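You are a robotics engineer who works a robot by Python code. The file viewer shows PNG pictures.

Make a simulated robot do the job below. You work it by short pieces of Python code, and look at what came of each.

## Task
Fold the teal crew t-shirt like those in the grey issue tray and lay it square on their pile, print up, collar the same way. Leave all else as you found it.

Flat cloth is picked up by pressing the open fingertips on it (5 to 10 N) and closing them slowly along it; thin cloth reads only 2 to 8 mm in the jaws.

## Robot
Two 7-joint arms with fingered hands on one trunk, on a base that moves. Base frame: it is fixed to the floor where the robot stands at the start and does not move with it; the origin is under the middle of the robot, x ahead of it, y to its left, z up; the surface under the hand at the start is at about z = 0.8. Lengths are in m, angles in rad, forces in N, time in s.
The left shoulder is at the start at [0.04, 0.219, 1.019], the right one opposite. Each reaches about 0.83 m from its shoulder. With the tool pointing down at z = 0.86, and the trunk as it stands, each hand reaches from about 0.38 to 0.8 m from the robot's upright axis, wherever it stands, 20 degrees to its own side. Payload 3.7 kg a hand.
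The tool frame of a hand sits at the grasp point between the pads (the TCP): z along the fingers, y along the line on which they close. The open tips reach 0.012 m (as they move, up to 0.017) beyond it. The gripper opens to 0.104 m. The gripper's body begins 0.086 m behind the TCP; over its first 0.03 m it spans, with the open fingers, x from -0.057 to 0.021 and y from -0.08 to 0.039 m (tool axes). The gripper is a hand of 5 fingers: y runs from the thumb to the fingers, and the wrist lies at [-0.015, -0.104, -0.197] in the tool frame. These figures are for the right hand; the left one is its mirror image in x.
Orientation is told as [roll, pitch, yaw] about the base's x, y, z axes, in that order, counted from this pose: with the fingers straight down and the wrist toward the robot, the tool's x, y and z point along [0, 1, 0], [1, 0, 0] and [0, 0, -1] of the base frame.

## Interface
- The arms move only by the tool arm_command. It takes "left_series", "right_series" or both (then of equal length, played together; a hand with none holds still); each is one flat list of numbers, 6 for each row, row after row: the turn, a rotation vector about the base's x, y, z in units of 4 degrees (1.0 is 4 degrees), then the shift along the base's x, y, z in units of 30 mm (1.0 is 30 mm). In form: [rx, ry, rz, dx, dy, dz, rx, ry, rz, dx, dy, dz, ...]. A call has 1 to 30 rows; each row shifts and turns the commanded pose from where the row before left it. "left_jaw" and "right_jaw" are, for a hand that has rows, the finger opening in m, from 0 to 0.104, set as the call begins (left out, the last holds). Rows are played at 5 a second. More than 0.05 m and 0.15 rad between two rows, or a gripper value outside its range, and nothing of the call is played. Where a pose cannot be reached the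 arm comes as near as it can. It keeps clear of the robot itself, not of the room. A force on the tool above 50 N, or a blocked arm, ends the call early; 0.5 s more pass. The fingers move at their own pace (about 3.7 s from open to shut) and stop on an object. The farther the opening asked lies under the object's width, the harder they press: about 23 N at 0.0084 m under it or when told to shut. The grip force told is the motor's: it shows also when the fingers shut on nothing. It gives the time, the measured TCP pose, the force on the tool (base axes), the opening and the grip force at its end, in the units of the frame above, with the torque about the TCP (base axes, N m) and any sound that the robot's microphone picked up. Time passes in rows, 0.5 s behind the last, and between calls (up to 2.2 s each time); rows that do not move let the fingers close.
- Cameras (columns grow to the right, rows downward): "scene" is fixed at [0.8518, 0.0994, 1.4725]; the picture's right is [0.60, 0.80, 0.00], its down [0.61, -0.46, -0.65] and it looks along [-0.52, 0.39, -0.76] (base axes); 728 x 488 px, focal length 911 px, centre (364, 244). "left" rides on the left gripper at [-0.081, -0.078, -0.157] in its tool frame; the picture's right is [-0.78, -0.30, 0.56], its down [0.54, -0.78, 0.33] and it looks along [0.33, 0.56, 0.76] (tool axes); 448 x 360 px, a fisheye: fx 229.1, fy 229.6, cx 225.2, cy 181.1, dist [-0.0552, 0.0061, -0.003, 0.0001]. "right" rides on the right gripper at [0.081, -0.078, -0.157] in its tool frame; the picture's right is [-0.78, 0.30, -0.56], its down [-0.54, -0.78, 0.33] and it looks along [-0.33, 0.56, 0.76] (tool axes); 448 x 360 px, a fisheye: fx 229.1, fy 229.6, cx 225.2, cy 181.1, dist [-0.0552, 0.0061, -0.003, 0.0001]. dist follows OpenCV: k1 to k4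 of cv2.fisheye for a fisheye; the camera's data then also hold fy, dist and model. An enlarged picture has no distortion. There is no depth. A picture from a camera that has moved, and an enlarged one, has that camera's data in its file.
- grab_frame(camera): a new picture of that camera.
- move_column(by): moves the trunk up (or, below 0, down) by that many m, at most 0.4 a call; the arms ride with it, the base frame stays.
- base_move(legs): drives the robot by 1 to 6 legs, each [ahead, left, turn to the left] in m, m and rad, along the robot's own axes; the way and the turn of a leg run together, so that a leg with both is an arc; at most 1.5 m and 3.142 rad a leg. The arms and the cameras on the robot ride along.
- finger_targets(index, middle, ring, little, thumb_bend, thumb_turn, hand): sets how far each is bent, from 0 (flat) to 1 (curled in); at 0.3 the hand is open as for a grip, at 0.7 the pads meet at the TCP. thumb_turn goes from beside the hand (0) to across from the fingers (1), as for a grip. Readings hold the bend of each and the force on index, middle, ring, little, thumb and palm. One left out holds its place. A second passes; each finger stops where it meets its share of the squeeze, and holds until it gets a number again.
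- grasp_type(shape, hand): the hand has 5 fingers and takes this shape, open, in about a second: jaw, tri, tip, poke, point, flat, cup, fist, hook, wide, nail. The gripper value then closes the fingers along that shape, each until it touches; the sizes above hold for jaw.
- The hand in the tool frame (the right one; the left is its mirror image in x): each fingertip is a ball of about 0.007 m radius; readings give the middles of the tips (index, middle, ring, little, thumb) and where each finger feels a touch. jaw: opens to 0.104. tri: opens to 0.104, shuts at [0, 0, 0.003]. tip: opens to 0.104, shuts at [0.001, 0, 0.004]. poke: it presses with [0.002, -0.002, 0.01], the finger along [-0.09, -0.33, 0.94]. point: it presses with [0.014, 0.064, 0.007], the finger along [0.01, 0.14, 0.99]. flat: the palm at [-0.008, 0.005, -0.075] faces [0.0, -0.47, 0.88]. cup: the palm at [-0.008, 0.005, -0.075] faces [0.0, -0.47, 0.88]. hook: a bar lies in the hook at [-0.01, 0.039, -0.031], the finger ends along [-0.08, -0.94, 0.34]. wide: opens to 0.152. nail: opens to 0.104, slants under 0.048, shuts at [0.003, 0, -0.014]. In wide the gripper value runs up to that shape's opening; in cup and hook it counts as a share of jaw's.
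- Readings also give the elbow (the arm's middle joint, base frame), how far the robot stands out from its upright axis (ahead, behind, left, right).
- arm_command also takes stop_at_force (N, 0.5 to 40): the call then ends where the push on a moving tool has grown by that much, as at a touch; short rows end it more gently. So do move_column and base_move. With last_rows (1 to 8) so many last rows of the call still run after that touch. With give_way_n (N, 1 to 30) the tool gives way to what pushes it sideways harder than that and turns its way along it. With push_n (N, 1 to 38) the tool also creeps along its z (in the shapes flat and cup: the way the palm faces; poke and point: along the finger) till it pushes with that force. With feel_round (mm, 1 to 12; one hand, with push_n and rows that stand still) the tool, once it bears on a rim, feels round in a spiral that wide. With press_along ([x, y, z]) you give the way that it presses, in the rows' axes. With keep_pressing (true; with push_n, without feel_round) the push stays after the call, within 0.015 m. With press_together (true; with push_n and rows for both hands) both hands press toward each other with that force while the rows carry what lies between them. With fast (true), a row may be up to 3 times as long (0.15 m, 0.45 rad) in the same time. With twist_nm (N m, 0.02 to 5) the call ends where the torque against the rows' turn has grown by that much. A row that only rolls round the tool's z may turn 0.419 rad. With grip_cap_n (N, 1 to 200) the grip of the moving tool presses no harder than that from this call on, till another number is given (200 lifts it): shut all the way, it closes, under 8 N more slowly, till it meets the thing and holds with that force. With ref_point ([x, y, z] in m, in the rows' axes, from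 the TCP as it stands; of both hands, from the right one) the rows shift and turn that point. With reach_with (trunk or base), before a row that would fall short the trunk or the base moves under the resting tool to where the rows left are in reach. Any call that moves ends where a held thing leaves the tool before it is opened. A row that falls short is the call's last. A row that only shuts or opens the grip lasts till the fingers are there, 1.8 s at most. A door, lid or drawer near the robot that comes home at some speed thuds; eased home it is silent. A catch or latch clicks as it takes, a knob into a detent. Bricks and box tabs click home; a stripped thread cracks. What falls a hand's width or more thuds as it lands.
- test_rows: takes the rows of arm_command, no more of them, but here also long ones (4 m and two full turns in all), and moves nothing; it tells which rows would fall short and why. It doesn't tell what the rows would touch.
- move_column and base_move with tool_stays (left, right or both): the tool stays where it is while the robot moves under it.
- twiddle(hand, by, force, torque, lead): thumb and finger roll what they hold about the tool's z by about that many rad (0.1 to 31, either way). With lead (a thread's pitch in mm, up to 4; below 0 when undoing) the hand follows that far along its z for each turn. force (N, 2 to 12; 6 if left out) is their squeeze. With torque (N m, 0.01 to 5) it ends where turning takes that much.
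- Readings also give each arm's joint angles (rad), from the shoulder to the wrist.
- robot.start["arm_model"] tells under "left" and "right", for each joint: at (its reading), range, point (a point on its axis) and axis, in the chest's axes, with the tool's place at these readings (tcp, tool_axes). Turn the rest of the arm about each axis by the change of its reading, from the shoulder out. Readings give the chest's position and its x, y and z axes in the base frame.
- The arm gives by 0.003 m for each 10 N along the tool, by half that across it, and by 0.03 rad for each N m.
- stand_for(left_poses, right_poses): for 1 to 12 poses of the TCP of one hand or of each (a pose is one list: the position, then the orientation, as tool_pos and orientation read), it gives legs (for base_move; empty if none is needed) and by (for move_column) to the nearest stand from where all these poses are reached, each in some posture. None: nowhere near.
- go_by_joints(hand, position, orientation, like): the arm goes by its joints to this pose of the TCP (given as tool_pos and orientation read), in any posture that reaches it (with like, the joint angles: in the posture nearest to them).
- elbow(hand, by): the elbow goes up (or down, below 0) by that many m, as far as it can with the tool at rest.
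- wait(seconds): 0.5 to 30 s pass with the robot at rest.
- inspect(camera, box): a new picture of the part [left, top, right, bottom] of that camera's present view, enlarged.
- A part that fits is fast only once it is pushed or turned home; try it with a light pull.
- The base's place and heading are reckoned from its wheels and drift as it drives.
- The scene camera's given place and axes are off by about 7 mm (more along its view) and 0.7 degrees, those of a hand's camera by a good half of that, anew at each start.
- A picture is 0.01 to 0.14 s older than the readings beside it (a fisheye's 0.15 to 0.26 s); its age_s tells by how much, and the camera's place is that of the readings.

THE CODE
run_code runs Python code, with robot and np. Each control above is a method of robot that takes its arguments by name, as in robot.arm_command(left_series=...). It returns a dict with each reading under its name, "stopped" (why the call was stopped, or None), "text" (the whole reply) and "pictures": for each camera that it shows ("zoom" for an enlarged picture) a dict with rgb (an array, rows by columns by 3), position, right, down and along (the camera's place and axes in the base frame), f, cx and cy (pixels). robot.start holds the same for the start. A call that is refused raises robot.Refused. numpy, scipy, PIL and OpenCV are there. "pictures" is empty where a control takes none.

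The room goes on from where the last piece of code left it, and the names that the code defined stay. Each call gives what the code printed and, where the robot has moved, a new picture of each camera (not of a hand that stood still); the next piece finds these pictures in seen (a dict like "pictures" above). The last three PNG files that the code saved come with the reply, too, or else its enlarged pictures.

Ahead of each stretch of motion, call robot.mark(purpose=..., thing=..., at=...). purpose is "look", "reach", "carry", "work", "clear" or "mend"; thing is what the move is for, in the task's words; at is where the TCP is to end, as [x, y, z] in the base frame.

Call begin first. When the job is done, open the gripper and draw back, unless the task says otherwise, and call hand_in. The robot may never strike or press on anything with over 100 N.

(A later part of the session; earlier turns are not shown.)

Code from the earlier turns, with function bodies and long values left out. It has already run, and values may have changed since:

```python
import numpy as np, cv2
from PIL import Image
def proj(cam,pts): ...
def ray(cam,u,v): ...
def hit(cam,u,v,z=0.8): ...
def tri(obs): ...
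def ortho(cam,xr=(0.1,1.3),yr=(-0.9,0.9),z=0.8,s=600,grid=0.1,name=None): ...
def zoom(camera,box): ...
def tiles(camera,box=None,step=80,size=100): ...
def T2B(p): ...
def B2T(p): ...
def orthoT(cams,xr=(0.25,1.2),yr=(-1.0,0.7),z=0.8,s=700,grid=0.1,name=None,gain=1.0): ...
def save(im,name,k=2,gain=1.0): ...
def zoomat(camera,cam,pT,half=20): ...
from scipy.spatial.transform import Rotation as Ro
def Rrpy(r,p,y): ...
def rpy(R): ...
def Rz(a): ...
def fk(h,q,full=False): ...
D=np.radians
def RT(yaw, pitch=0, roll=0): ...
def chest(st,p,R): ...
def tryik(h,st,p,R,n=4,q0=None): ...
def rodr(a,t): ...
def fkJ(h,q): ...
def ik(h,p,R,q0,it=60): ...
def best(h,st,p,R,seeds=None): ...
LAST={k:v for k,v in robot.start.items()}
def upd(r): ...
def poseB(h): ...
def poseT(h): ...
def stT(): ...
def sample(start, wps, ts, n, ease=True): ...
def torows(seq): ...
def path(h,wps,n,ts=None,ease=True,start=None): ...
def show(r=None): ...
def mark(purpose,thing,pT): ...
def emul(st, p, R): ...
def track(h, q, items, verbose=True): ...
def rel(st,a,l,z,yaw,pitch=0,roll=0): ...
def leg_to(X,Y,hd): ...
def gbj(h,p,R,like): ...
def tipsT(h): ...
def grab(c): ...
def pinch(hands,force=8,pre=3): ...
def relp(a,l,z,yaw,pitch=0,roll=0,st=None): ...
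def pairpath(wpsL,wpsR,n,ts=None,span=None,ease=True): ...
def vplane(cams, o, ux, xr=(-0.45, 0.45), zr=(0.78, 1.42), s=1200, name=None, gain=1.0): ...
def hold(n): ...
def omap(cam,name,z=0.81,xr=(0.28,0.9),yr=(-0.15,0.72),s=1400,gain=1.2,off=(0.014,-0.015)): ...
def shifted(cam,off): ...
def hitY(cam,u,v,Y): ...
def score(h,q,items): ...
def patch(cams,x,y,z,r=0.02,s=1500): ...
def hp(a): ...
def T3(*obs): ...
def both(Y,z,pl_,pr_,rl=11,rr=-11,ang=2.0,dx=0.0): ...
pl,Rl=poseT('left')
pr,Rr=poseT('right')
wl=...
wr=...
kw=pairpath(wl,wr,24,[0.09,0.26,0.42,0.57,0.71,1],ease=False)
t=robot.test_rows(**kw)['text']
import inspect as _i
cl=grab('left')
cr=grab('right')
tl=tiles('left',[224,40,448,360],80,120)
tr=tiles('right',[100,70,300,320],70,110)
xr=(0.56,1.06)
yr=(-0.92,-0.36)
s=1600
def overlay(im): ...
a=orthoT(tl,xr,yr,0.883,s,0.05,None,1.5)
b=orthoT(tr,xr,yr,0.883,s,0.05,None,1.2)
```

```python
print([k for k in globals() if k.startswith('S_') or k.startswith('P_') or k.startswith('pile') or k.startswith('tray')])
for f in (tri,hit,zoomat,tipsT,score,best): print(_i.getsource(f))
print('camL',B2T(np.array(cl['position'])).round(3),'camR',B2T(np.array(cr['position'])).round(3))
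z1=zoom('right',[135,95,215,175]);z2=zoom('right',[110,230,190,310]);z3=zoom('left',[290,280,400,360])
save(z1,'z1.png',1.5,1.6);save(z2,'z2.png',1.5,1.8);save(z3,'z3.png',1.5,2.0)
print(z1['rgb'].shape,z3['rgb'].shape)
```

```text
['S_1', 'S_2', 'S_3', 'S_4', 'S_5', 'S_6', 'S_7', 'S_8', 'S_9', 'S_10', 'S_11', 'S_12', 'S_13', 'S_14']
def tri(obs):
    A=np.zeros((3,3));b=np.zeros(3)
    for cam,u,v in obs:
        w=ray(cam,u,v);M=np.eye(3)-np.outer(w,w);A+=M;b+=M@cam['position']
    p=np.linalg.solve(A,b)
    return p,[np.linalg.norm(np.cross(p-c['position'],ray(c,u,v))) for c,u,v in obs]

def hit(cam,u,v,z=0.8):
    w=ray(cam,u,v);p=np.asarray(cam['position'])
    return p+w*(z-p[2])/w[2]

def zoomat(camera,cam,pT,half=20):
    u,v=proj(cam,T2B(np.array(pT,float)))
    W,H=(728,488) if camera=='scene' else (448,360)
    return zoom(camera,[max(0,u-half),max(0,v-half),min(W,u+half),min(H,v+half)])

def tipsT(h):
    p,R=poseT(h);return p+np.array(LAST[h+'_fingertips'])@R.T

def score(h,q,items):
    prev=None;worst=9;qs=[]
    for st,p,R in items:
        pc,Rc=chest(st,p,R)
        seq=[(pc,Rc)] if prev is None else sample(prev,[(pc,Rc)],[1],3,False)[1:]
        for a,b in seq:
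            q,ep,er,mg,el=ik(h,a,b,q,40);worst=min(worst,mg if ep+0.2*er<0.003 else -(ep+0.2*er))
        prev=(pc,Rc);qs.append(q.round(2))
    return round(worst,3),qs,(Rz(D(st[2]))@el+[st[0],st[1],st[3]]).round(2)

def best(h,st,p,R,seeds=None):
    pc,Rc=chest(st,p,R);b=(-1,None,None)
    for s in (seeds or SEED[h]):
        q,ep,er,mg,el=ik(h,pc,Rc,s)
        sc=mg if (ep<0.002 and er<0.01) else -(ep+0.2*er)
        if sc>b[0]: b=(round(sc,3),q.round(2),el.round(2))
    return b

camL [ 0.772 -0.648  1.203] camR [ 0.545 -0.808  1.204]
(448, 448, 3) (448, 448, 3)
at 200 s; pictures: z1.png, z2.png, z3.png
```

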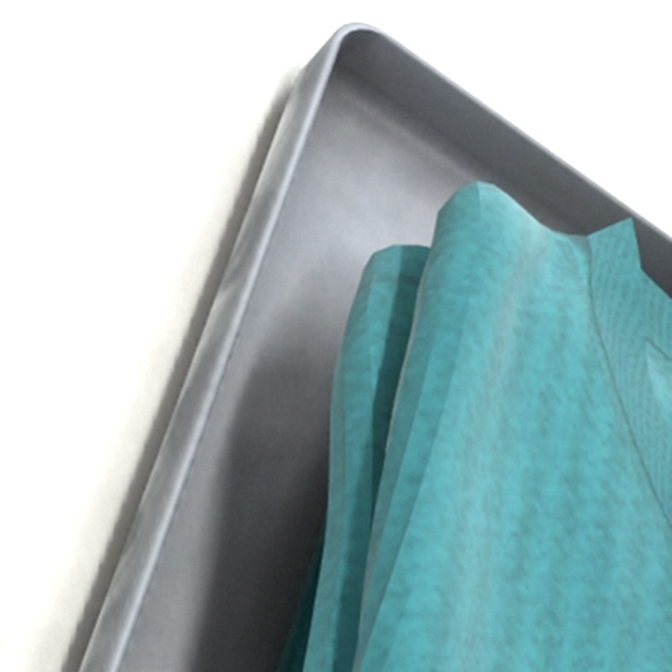

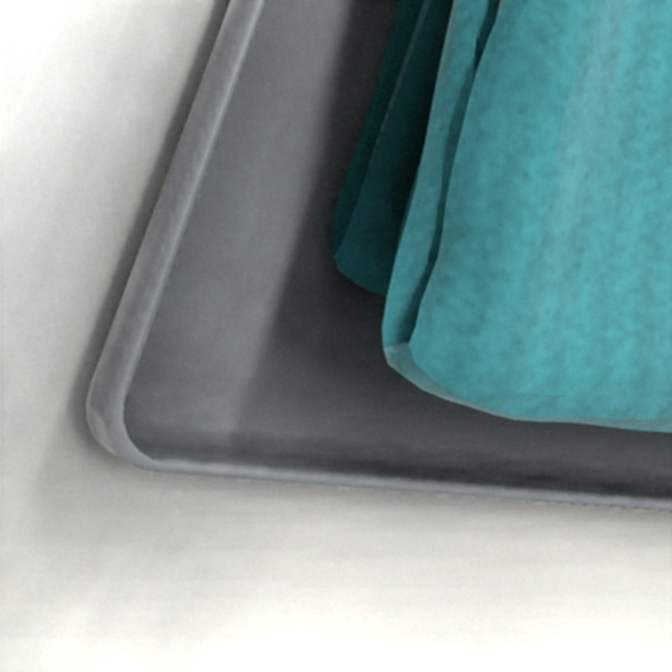

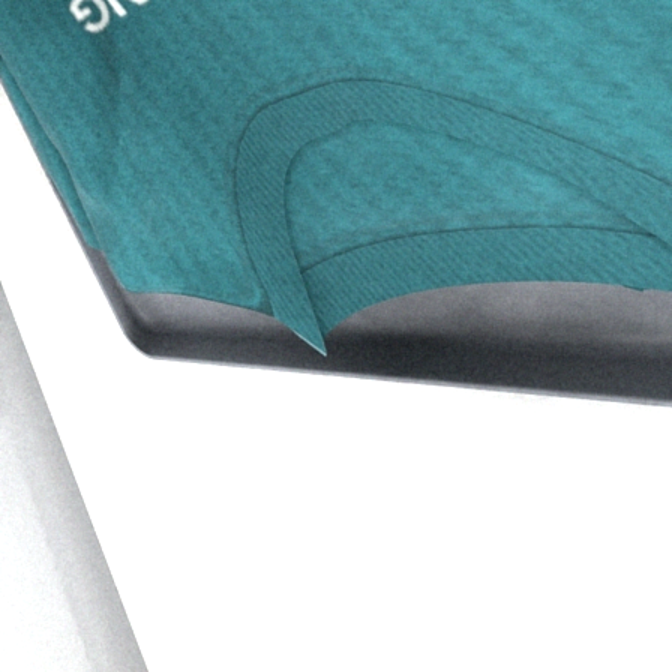

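```python
print(stT(), LAST['left_fingertips'])
wl=[(np.array([0.83,-0.61,1.0]),RT(-45,-3,6)),(np.array([0.795,-0.575,0.912]),RT(-10,0,0))]
for pr,Rr in (((0.58,-0.76,1.08),RT(65,0,-8)),((0.60,-0.78,1.08),RT(70,0,-8)),((0.56,-0.76,1.08),RT(45,0,0))):
    p0,R0_=poseT('right')
    wr=[((p0+np.array(pr))/2+[0,0,0.003],Ro.from_matrix(np.stack([R0_,Rr])).mean().as_matrix()),(np.array(pr),Rr)]
    kw=pairpath(wl,wr,15)
    print(pr,robot.test_rows(**kw)['text'][:200])
    st=stT()
    try:
        print(score('right',np.array(LAST['right_joint angles']),[(st,p0,R0_)]+[(st,p,R) for p,R in wr]))
    except Exception as e: print('err',e, st)
p0,R0_=poseT('left')
try: print(score('left',np.array(LAST['left_joint angles']),[(st,p0,R0_)]+[(st,p,R) for p,R in wl]))
except Exception as e: print('err',e)
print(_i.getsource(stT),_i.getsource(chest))
show()
```

```text
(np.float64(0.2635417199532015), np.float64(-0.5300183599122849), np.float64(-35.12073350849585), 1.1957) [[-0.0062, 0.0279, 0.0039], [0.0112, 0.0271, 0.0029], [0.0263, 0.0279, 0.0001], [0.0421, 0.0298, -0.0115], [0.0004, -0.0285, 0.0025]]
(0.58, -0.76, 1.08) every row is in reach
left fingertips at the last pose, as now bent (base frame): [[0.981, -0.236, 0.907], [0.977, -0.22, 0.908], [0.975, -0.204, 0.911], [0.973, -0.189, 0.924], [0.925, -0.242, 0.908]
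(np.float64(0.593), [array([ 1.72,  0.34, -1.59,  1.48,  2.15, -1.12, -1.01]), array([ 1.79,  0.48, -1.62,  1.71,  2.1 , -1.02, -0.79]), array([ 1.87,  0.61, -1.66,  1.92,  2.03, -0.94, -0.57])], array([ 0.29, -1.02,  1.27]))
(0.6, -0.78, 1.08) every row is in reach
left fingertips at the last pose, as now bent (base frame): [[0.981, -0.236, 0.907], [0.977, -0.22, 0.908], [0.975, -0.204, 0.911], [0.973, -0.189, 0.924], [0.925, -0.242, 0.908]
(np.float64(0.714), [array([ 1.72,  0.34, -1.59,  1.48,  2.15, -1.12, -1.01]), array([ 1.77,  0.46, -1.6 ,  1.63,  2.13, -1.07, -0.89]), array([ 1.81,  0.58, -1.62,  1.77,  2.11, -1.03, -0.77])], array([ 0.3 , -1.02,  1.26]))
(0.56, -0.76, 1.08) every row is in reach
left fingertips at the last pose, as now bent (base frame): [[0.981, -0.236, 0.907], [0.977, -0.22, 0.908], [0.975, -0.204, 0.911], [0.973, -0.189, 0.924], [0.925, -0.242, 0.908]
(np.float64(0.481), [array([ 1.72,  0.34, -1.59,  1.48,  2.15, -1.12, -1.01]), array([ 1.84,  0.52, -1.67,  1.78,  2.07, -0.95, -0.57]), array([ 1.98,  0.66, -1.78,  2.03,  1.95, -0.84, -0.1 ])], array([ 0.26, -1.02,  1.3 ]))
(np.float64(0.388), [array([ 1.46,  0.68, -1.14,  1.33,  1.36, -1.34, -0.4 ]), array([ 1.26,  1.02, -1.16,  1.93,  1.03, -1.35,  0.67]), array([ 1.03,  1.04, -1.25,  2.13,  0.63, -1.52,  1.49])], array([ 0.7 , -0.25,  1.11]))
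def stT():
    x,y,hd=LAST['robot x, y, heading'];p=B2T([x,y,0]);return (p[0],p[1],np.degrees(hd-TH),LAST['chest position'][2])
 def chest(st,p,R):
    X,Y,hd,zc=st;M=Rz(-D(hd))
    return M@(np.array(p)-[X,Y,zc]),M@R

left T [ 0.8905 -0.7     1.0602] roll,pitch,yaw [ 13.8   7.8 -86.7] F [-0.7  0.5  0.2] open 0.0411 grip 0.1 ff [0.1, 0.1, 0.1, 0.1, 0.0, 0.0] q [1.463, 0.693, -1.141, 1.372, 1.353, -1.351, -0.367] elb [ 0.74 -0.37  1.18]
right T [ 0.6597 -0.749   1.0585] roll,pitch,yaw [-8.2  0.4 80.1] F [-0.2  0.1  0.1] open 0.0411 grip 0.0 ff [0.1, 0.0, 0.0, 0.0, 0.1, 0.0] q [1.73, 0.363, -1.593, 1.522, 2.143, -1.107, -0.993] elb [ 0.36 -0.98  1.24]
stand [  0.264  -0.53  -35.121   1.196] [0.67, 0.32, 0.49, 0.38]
at 200 s; pictures: scene
```

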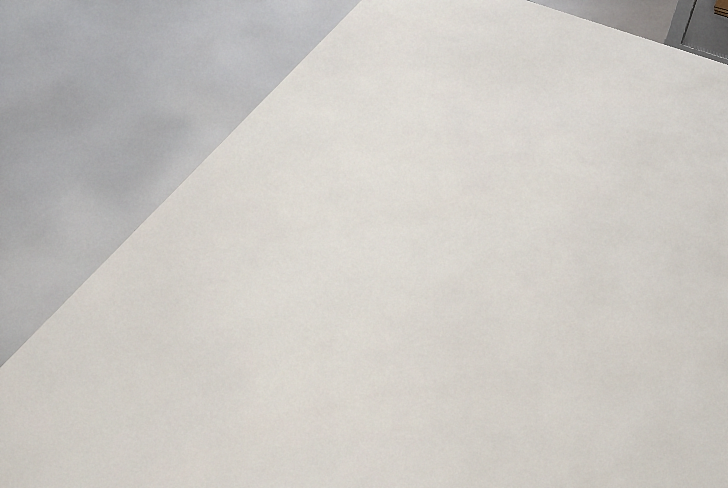

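```python
wl=[(np.array([0.83,-0.62,1.0]),RT(-52,-3,6)),(np.array([0.795,-0.585,0.912]),RT(-22,0,0))]
p0,R0_=poseT('right');pr=np.array([0.57,-0.745,1.08]);Rr=RT(68,0,-8)
wr=[(p0*0.35+pr*0.65,RT(72,0,-8)),(pr,Rr)]
kw=pairpath(wl,wr,14)
t=robot.test_rows(**kw)['text'];print(t[:60])
print(score('right',np.array(LAST['right_joint angles']),[(stT(),p0,R0_)]+[(stT(),p,R) for p,R in wr]))
if t.startswith('every'):
    mark('reach','teal crew t-shirt (to square it on the pile)',wl[-1][0])
    show(robot.arm_command(left_jaw=0.104,right_jaw=0.104,**kw))
    print(tipsT('left').round(3))
```

```text
every row is in reach
left fingertips at the last pose, as n
(np.float64(0.558), [array([ 1.72,  0.34, -1.59,  1.48,  2.15, -1.12, -1.01]), array([ 1.81,  0.52, -1.63,  1.8 ,  2.08, -0.98, -0.72]), array([ 1.87,  0.6 , -1.65,  1.96,  2.04, -0.93, -0.57])], array([ 0.29, -1.02,  1.27]))
t 204.0 stopped None
["left joints allow a turn about the tool's z of: [4.014, -1.745]", "right joints allow a turn about the tool's z of: [3.491, -2.793]"]
left T [ 0.795  -0.5857  0.911 ] roll,pitch,yaw [ -0.1   0.  -22.2] F [ 0.1 -0.2  0. ] open 0.103 grip 0.0 ff [0.0, 0.0, 0.0, 0.0, 0.0, 0.0] q [1.011, 1.072, -1.22, 2.138, 0.651, -1.382, 1.3] elb [ 0.7  -0.24  1.11]
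right T [ 0.5702 -0.7462  1.0797] roll,pitch,yaw [-8.1 -0.1 68. ] F [-0.1  0.1  0. ] open 0.0986 grip 0.0 ff [0.0, 0.0, 0.0, 0.1, 0.0, 0.1] q [1.88, 0.627, -1.656, 1.984, 2.042, -0.927, -0.569] elb [ 0.29 -1.02  1.28]
stand [  0.264  -0.53  -35.121   1.195] [0.54, 0.32, 0.56, 0.45]
[[ 0.843 -0.612  0.907]
 [ 0.854 -0.597  0.907]
 [ 0.859 -0.583  0.911]
 [ 0.861 -0.566  0.928]
 [ 0.739 -0.564  0.909]]
at 204 s; pictures: scene, right, left
```

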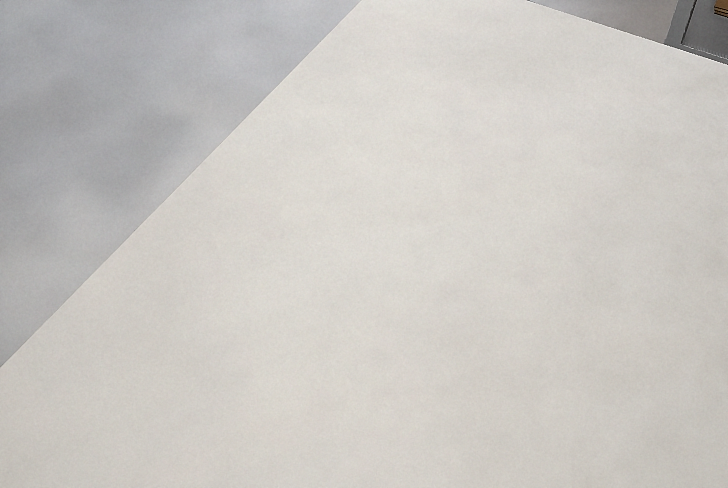

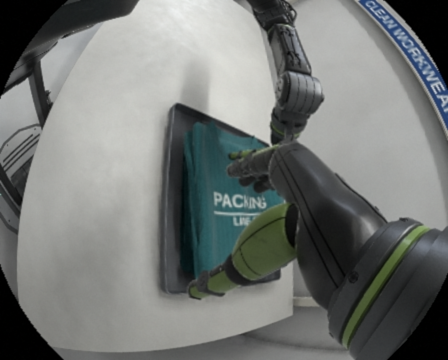

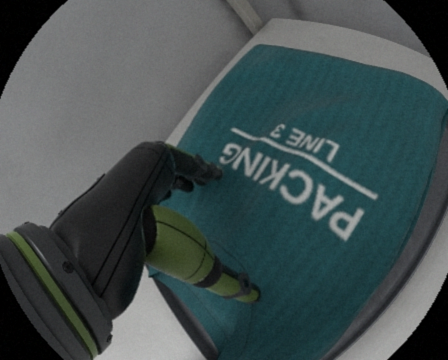

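```python
cl=grab('left');cr=grab('right')
print('camL',B2T(np.array(cl['position'])).round(3),'camR',B2T(np.array(cr['position'])).round(3))
z1=zoom('left',[200,30,430,260]);z2=zoom('right',[150,100,310,300])
save(z1,'z1.png',2,2.0);save(z2,'z2.png',2,1.6)
tl0=tiles('left',[130,30,448,360],80,120);tr0=tiles('right',[150,90,310,310],60,100)
a=orthoT(tl0,xr,yr,0.883,s,0.05,None,1.7);Image.fromarray(overlay(a)).save('a.png')
```

```text
camL [ 0.693 -0.631  1.068] camR [ 0.445 -0.781  1.225]
at 204 s; pictures: z1.png, z2.png, a.png
```

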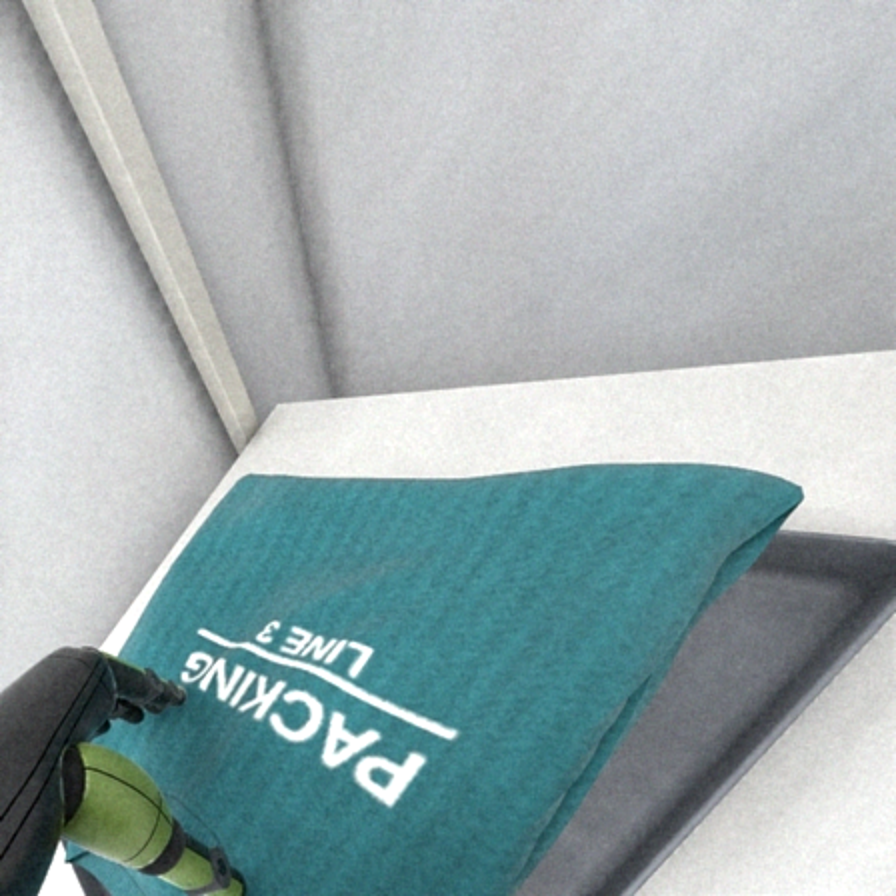

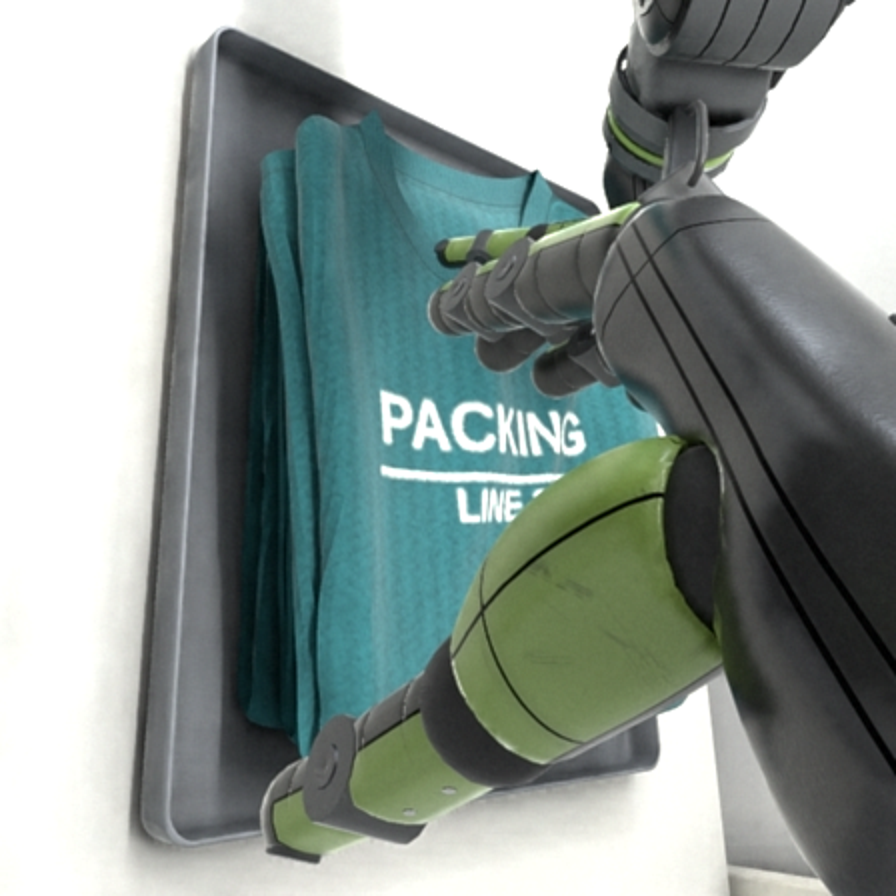

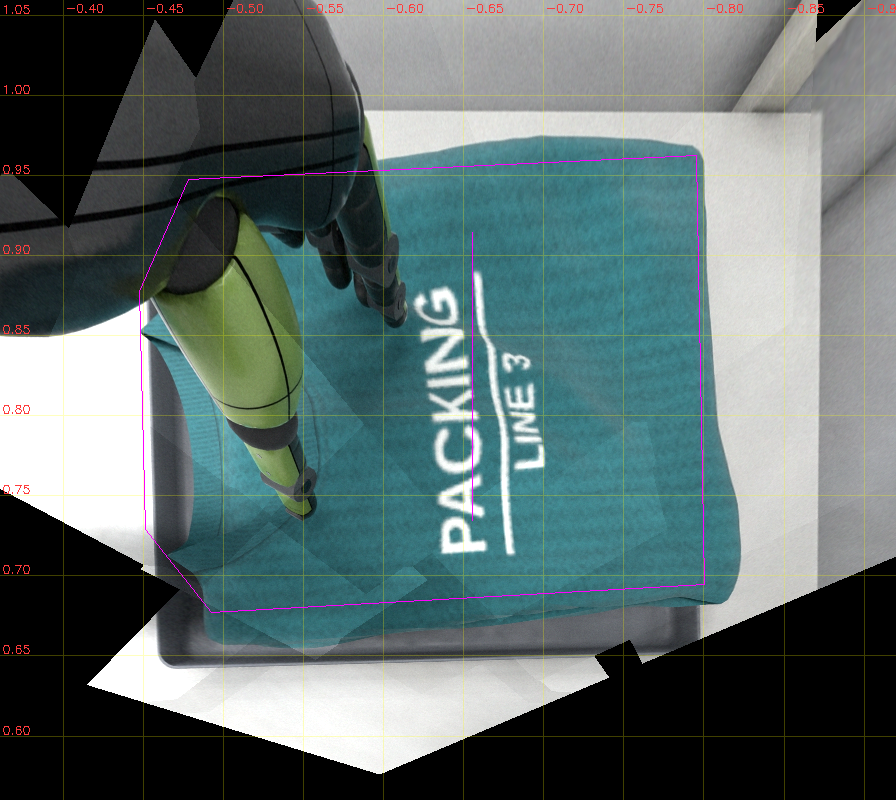

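```python
mark('reach','teal crew t-shirt (to square it on the pile)',(0.795,-0.585,0.88))
rows=[]
for dz in [0.005]*4+[0.003]*8: rows+=[0,0,0,0,0,-dz/0.03]
show(robot.arm_command(left_series=rows,stop_at_force=2.0))
print(tipsT('left').round(3))
```

```text
t 206.4 stopped stopped in row 9 (left hand): the force on the tool changed by as much as was asked; the commanded pose now lies on the row's line, as far along as the tool got
["left joints allow a turn about the tool's z of: [4.014, -1.745]", "stopped in row 9 (left hand): the force on the tool changed by as much as was asked; the commanded pose now lies on the row's line, as far along as the tool got"]
left T [ 0.7954 -0.5859  0.8817] roll,pitch,yaw [ -0.1  -0.2 -22.1] F [0.2 0.5 1.1] open 0.1037 grip 0.1 ff [0.1, 0.0, 0.0, 0.0, 0.0, 0.1] q [0.972, 1.059, -1.272, 2.103, 0.578, -1.323, 1.335] elb [ 0.7  -0.24  1.1 ]
right T [ 0.5708 -0.7466  1.0798] roll,pitch,yaw [-8.1 -0.1 68. ] F [-0.3  0.   0. ] open 0.0986 grip 0.0 ff [0.1, 0.0, 0.1, 0.1, 0.0, 0.0] q [1.88, 0.625, -1.656, 1.981, 2.042, -0.929, -0.572] elb [ 0.29 -1.02  1.28]
stand [  0.264  -0.53  -35.121   1.196] [0.54, 0.32, 0.56, 0.45]
[[ 0.848 -0.614  0.88 ]
 [ 0.854 -0.598  0.878]
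 [ 0.86  -0.583  0.882]
 [ 0.862 -0.566  0.899]
 [ 0.741 -0.563  0.88 ]]
at 206 s; pictures: scene, left
```

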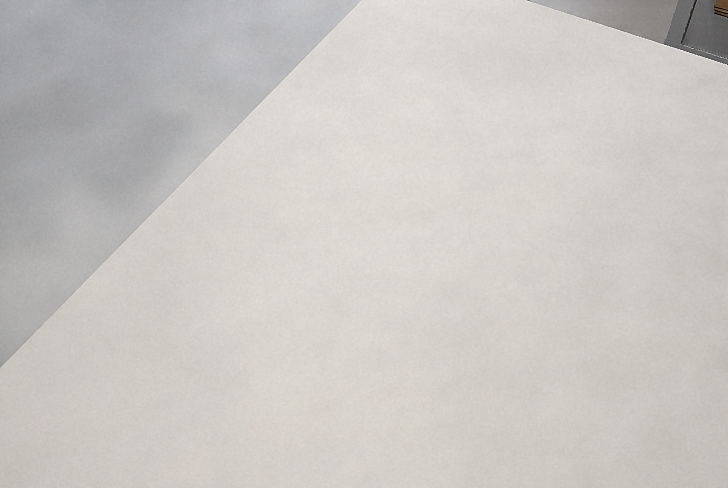

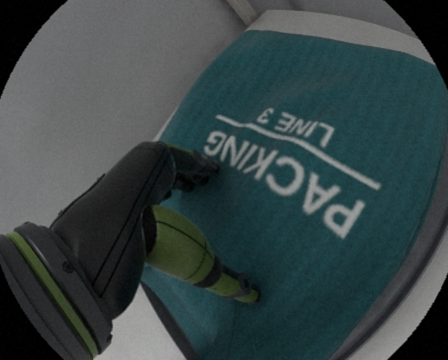

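```python
zb=zoom('right',[150,100,310,300])
p,R=poseT('left');goal=p+[0.012,0.011,0]
mark('work','teal crew t-shirt (square it on the pile)',goal)
rows=[0]*24+list(path('left',[(goal,Rz(D(-3))@R)],7))
show(robot.arm_command(left_series=[float(x) for x in rows],push_n=3.5))
print(tipsT('left').round(3))
za=zoom('right',[150,100,310,300])
save(np.concatenate([zb['rgb'],za['rgb']],1),'z2.png',2,1.6)
tl1=tiles('left',[130,20,448,360],80,120);tr1=tiles('right',[150,90,310,310],60,100)
a=orthoT(tl1,xr,yr,0.88,s,0.05,None,1.7);Image.fromarray(overlay(a)).save('a.png')
b0=orthoT(tr0,xr,yr,0.878,s,0.05,None,1.4);b1=orthoT(tr1,xr,yr,0.878,s,0.05,None,1.4)
Image.fromarray(np.concatenate([overlay(b0)[300:],overlay(b1)[300:]],0)).save('b.png')
```

```text
t 209.2 stopped None
["left joints allow a turn about the tool's z of: [3.84, -1.92]"]
left T [ 0.8059 -0.5771  0.8803] roll,pitch,yaw [  0.   -0.3 -25.5] F [-1.8 -1.   3.1] open 0.0945 grip 0.0 ff [0.0, 0.0, 0.0, 0.1, 0.0, 0.0] q [0.965, 1.107, -1.267, 2.079, 0.606, -1.229, 1.25] elb [ 0.69 -0.23  1.11]
right T [ 0.5702 -0.7468  1.0801] roll,pitch,yaw [-8.1 -0.1 68. ] F [-0.2  0.1  0. ] open 0.0986 grip 0.1 ff [0.0, 0.0, 0.0, 0.0, 0.1, 0.0] q [1.88, 0.625, -1.656, 1.981, 2.042, -0.929, -0.572] elb [ 0.29 -1.02  1.28]
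stand [  0.264  -0.53  -35.121   1.196] [0.54, 0.32, 0.57, 0.45]
[[ 0.857 -0.608  0.878]
 [ 0.864 -0.592  0.876]
 [ 0.87  -0.578  0.881]
 [ 0.873 -0.561  0.898]
 [ 0.752 -0.551  0.879]]
at 212 s; pictures: scene, left, z2.png, a.png, b.png
```

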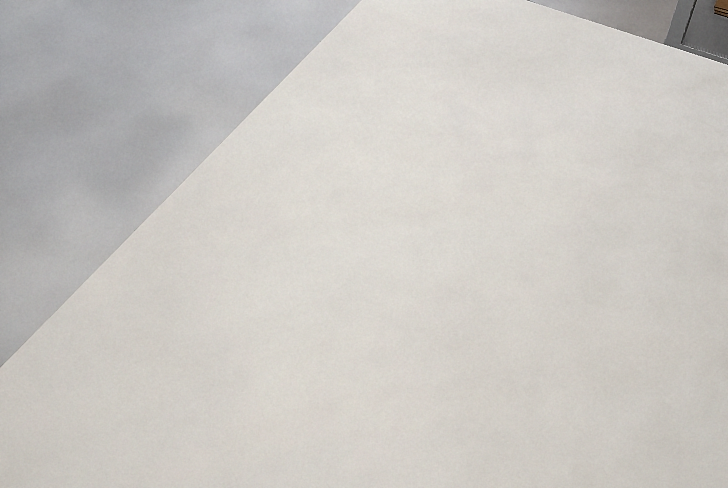

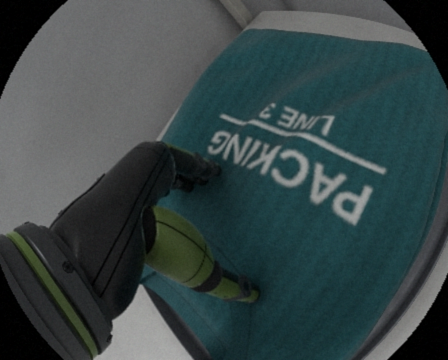

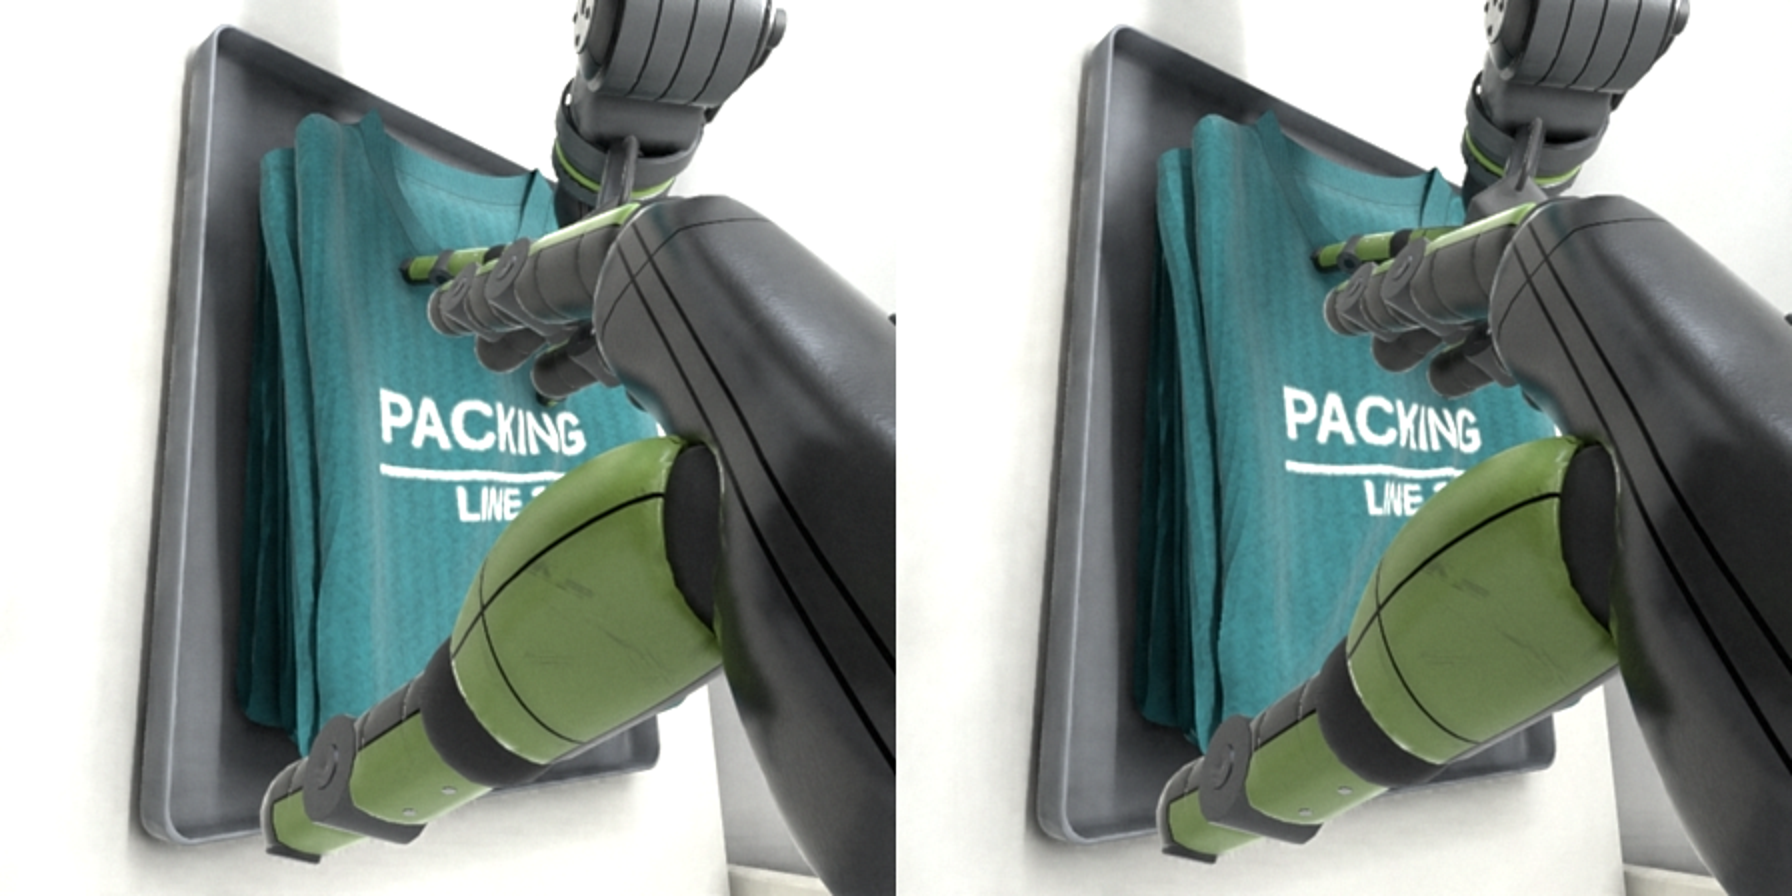

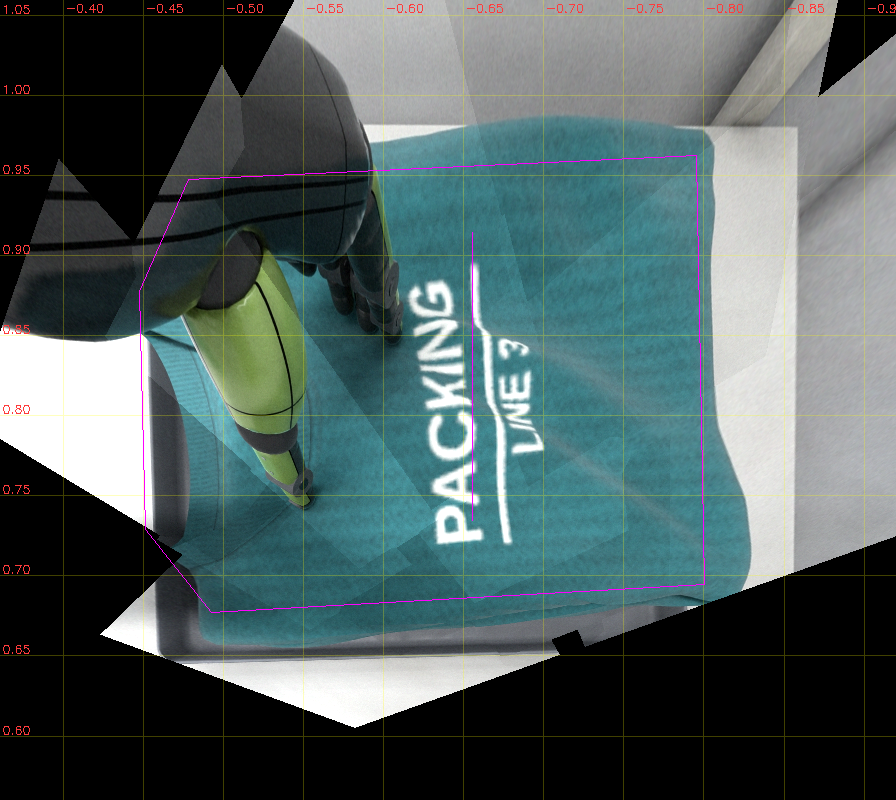

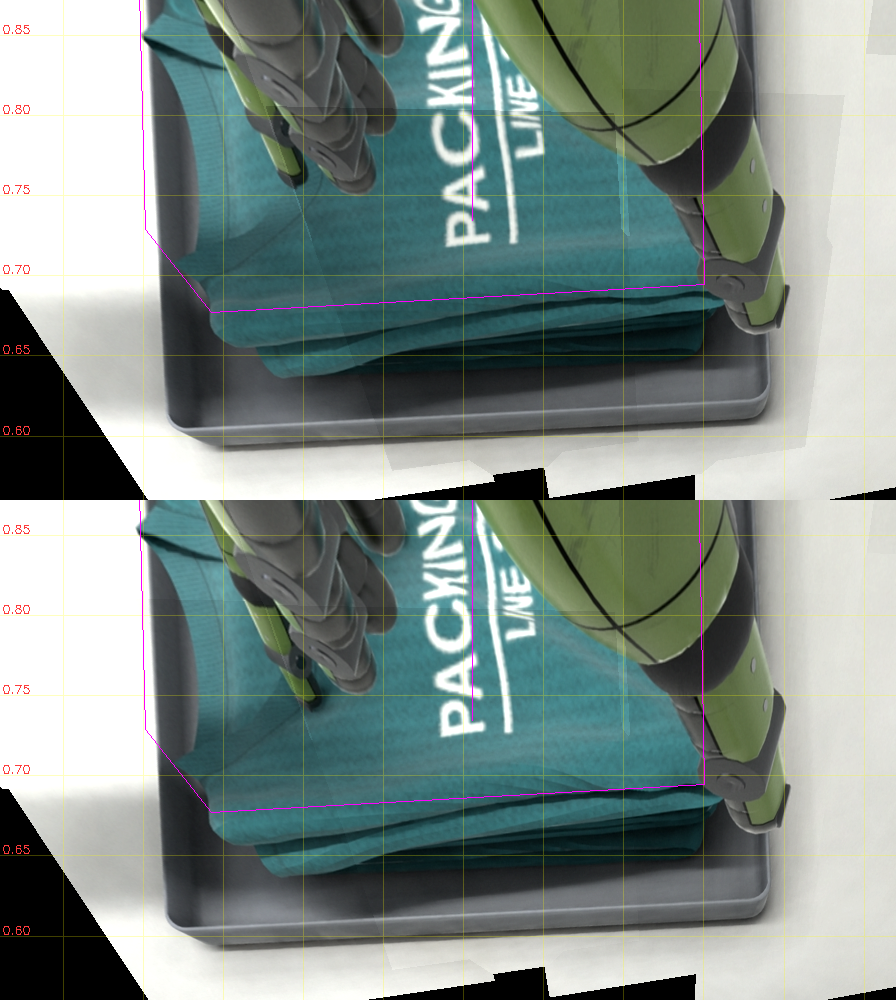

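```python
p,R=poseT('left')
wl=[(p+[0,0,0.035],R),(np.array([0.775,-0.50,1.03]),RT(-32,0,0)),(np.array([0.73,-0.40,1.11]),RT(-38,0,0))]
rows=path('left',wl,13,ts=np.array([0.27,0.66,1.0]))
print(np.array(rows).reshape(-1,6).round(2))
t=robot.test_rows(left_series=rows)['text'];print(t[:60])
print(score('left',np.array(LAST['left_joint angles']),[(stT(),p,R)]+[(stT(),a,b) for a,b in wl]))
if t.startswith('every'):
    mark('clear','teal crew t-shirt',wl[-1][0])
    show(robot.arm_command(left_series=rows))
    tl2=tiles('left',[130,0,448,330],80,120);tr2=tiles('right',[150,90,310,310],60,100)
    a=orthoT(tl2,xr,yr,0.88,s,0.05,None,1.6);Image.fromarray(overlay(a)).save('a.png')
    save(zoom('right',[150,100,310,300]),'z2.png',2,1.5)
```

```text
[[ 0.    0.    0.    0.    0.    0.13]
 [ 0.    0.    0.    0.    0.    0.23]
 [ 0.    0.    0.    0.    0.    0.35]
 [ 0.    0.   -0.   -0.    0.    0.46]
 [ 0.    0.02 -0.37 -0.16  0.17  0.69]
 [ 0.    0.02 -0.39 -0.43  0.46  0.95]
 [ 0.    0.02 -0.39 -0.59  0.62  1.05]
 [ 0.    0.02 -0.39 -0.61  0.63  0.96]
 [ 0.    0.   -0.39 -0.57  0.57  0.77]
 [ 0.    0.   -0.37 -0.61  0.59  0.68]
 [ 0.    0.   -0.33 -0.6   0.57  0.58]
 [ 0.    0.   -0.28 -0.54  0.51  0.47]
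 [ 0.    0.   -0.22 -0.45  0.42  0.35]]
every row is in reach
left fingertips at the last pose, as n
(np.float64(0.127), [array([ 0.96,  1.1 , -1.27,  2.06,  0.61, -1.21,  1.24]), array([ 1.03,  1.12, -1.23,  2.1 ,  0.7 , -1.28,  1.2 ]), array([ 1.21,  1.48, -1.07,  2.32,  1.13, -1.29,  0.93]), array([ 1.36,  1.93, -0.93,  2.38,  1.66, -1.24,  0.48])], array([ 0.52, -0.08,  1.23]))
t 216.7 stopped None
["left joints allow a turn about the tool's z of: [2.094, -0.873]"]
left T [ 0.7304 -0.3971  1.109 ] roll,pitch,yaw [  0.    0.1 -37.9] F [-0.2 -0.2 -0.4] open 0.0949 grip 0.2 ff [0.1, 0.0, 0.0, 0.1, 0.0, 0.1] q [1.389, 1.929, -0.939, 2.393, 1.66, -1.258, 0.494] elb [ 0.52 -0.07  1.23]
right T [ 0.5703 -0.746   1.08  ] roll,pitch,yaw [-8.1 -0.1 68. ] F [-0.2 -0.   0. ] open 0.0986 grip 0.0 ff [0.0, 0.1, 0.1, 0.0, 0.0, 0.0] q [1.876, 0.627, -1.656, 1.979, 2.042, -0.929, -0.576] elb [ 0.29 -1.02  1.28]
stand [  0.264  -0.53  -35.121   1.196] [0.43, 0.32, 0.6, 0.45]
at 219 s; pictures: scene, left, a.png, z2.png
```

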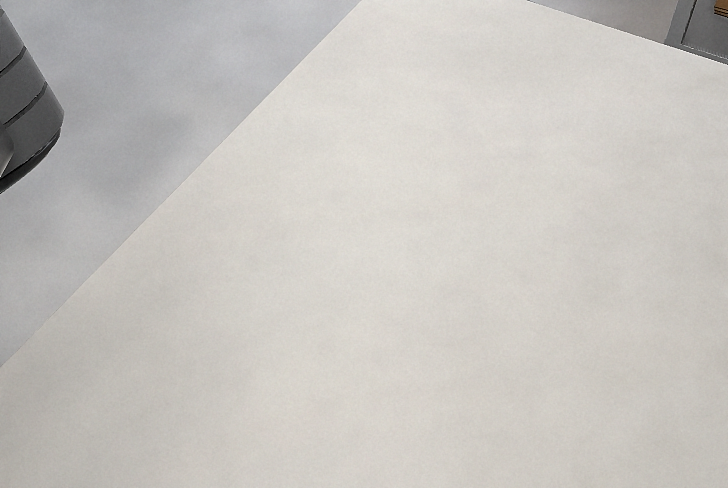

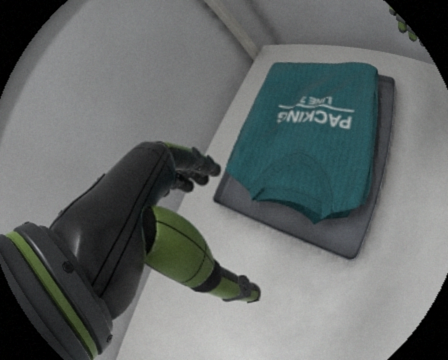

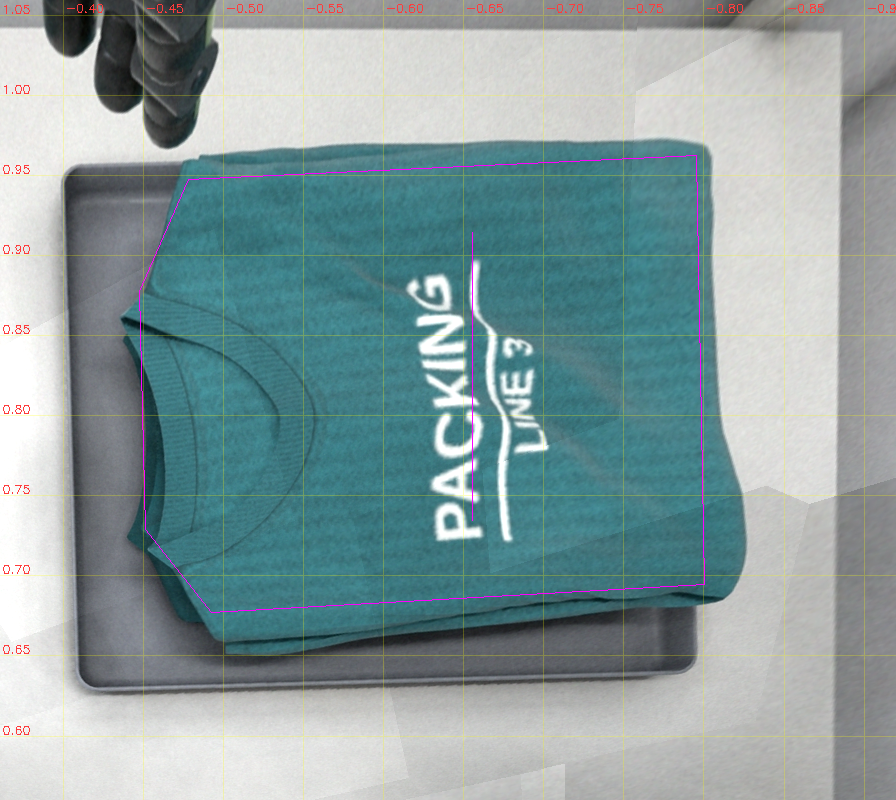

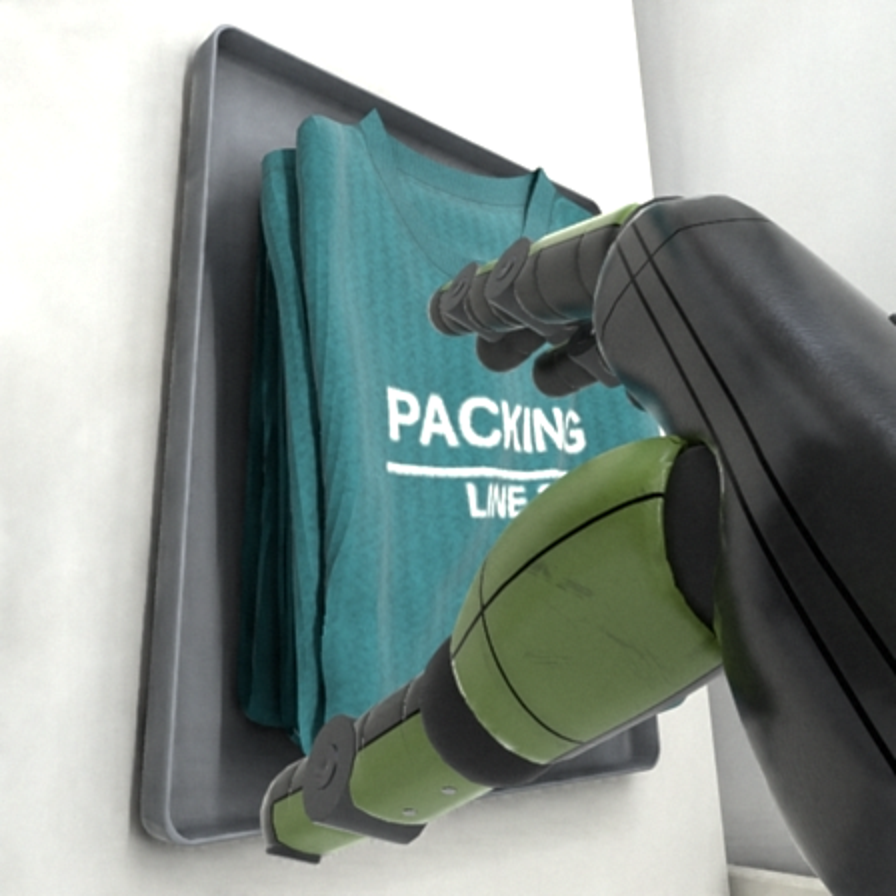

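```python
cl=grab('left');cr=grab('right')
zl=zoom('left',[205,45,410,265]);save(zl,'z1.png',2,1.5)
print('camL',B2T(np.array(cl['position'])).round(3),'camR',B2T(np.array(cr['position'])).round(3))
# plane sweep between the present left view and the low left view taken with the fingers on the cloth
xr2=(0.70,0.92);yr2=(-0.72,-0.59);S=1500
zs=np.arange(0.86,0.905,0.002)
def g(c,z):
    im=orthoT(c,xr2,yr2,z,S,0,None,1.0).astype(np.float32)[...,0]
    im=cv2.GaussianBlur(im,(0,0),1.5);m=cv2.GaussianBlur(im,(0,0),12);d=im-m
    return d/np.sqrt(cv2.GaussianBlur(d*d,(0,0),12)+4)
C=np.array([cv2.GaussianBlur(g(tl2,z)*g(tl1,z),(0,0),9) for z in zs])
Z=zs[C.argmax(0)];Q=C.max(0)
for X in np.arange(0.89,0.72,-0.015):
    r=int((xr2[1]-X)*S)
    print('%.3f'%X,['%.3f'%Z[r,int((yr2[1]-Y)*S)] if Q[r,int((yr2[1]-Y)*S)]>0.55 else '  -  ' for Y in (-0.625,-0.645,-0.665,-0.685)])
```

```text
camL [ 0.621 -0.414  1.266] camR [ 0.446 -0.781  1.225]
0.890 ['0.874', '0.874', '0.876', '  -  ']
0.875 ['  -  ', '0.878', '0.876', '  -  ']
0.860 ['  -  ', '  -  ', '  -  ', '  -  ']
0.845 ['0.876', '0.874', '0.886', '0.880']
0.830 ['  -  ', '0.876', '0.884', '0.882']
0.815 ['  -  ', '0.880', '0.884', '0.884']
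0.800 ['  -  ', '0.888', '  -  ', '  -  ']
0.785 ['0.890', '0.888', '0.890', '0.882']
0.770 ['  -  ', '0.876', '0.886', '0.894']
0.755 ['  -  ', '0.882', '0.884', '  -  ']
0.740 ['  -  ', '0.880', '0.884', '  -  ']
0.725 ['  -  ', '0.882', '0.882', '0.878']
at 221 s; pictures: z1.png
```

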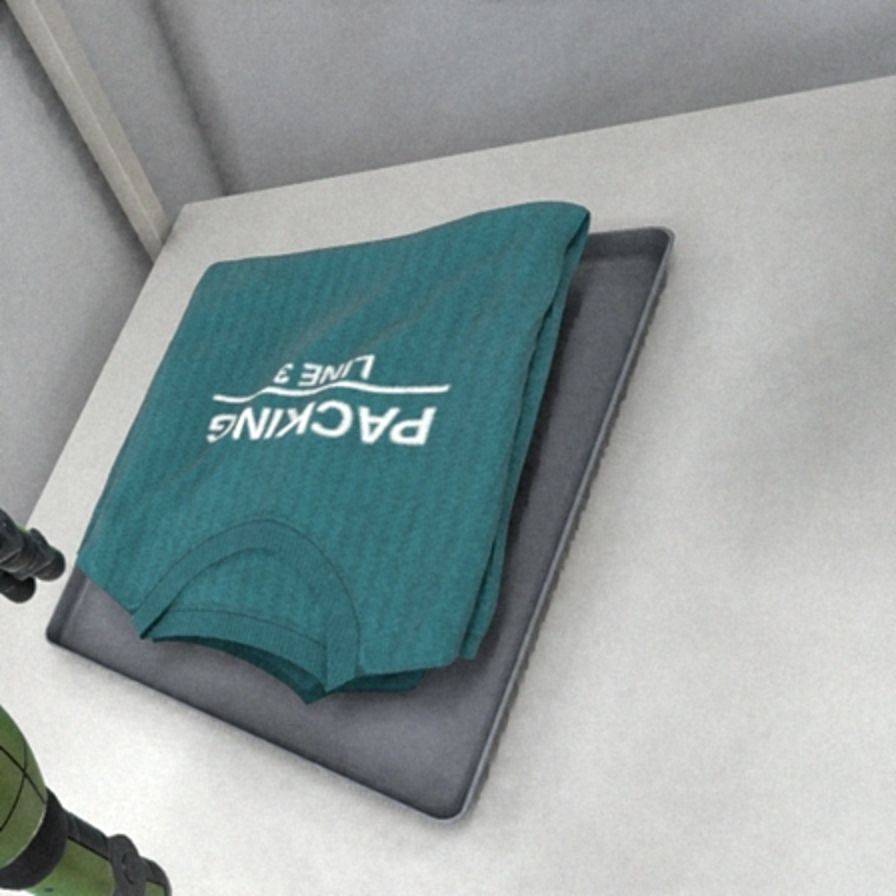

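Request:
hand_in()

```text
Handed in.
```

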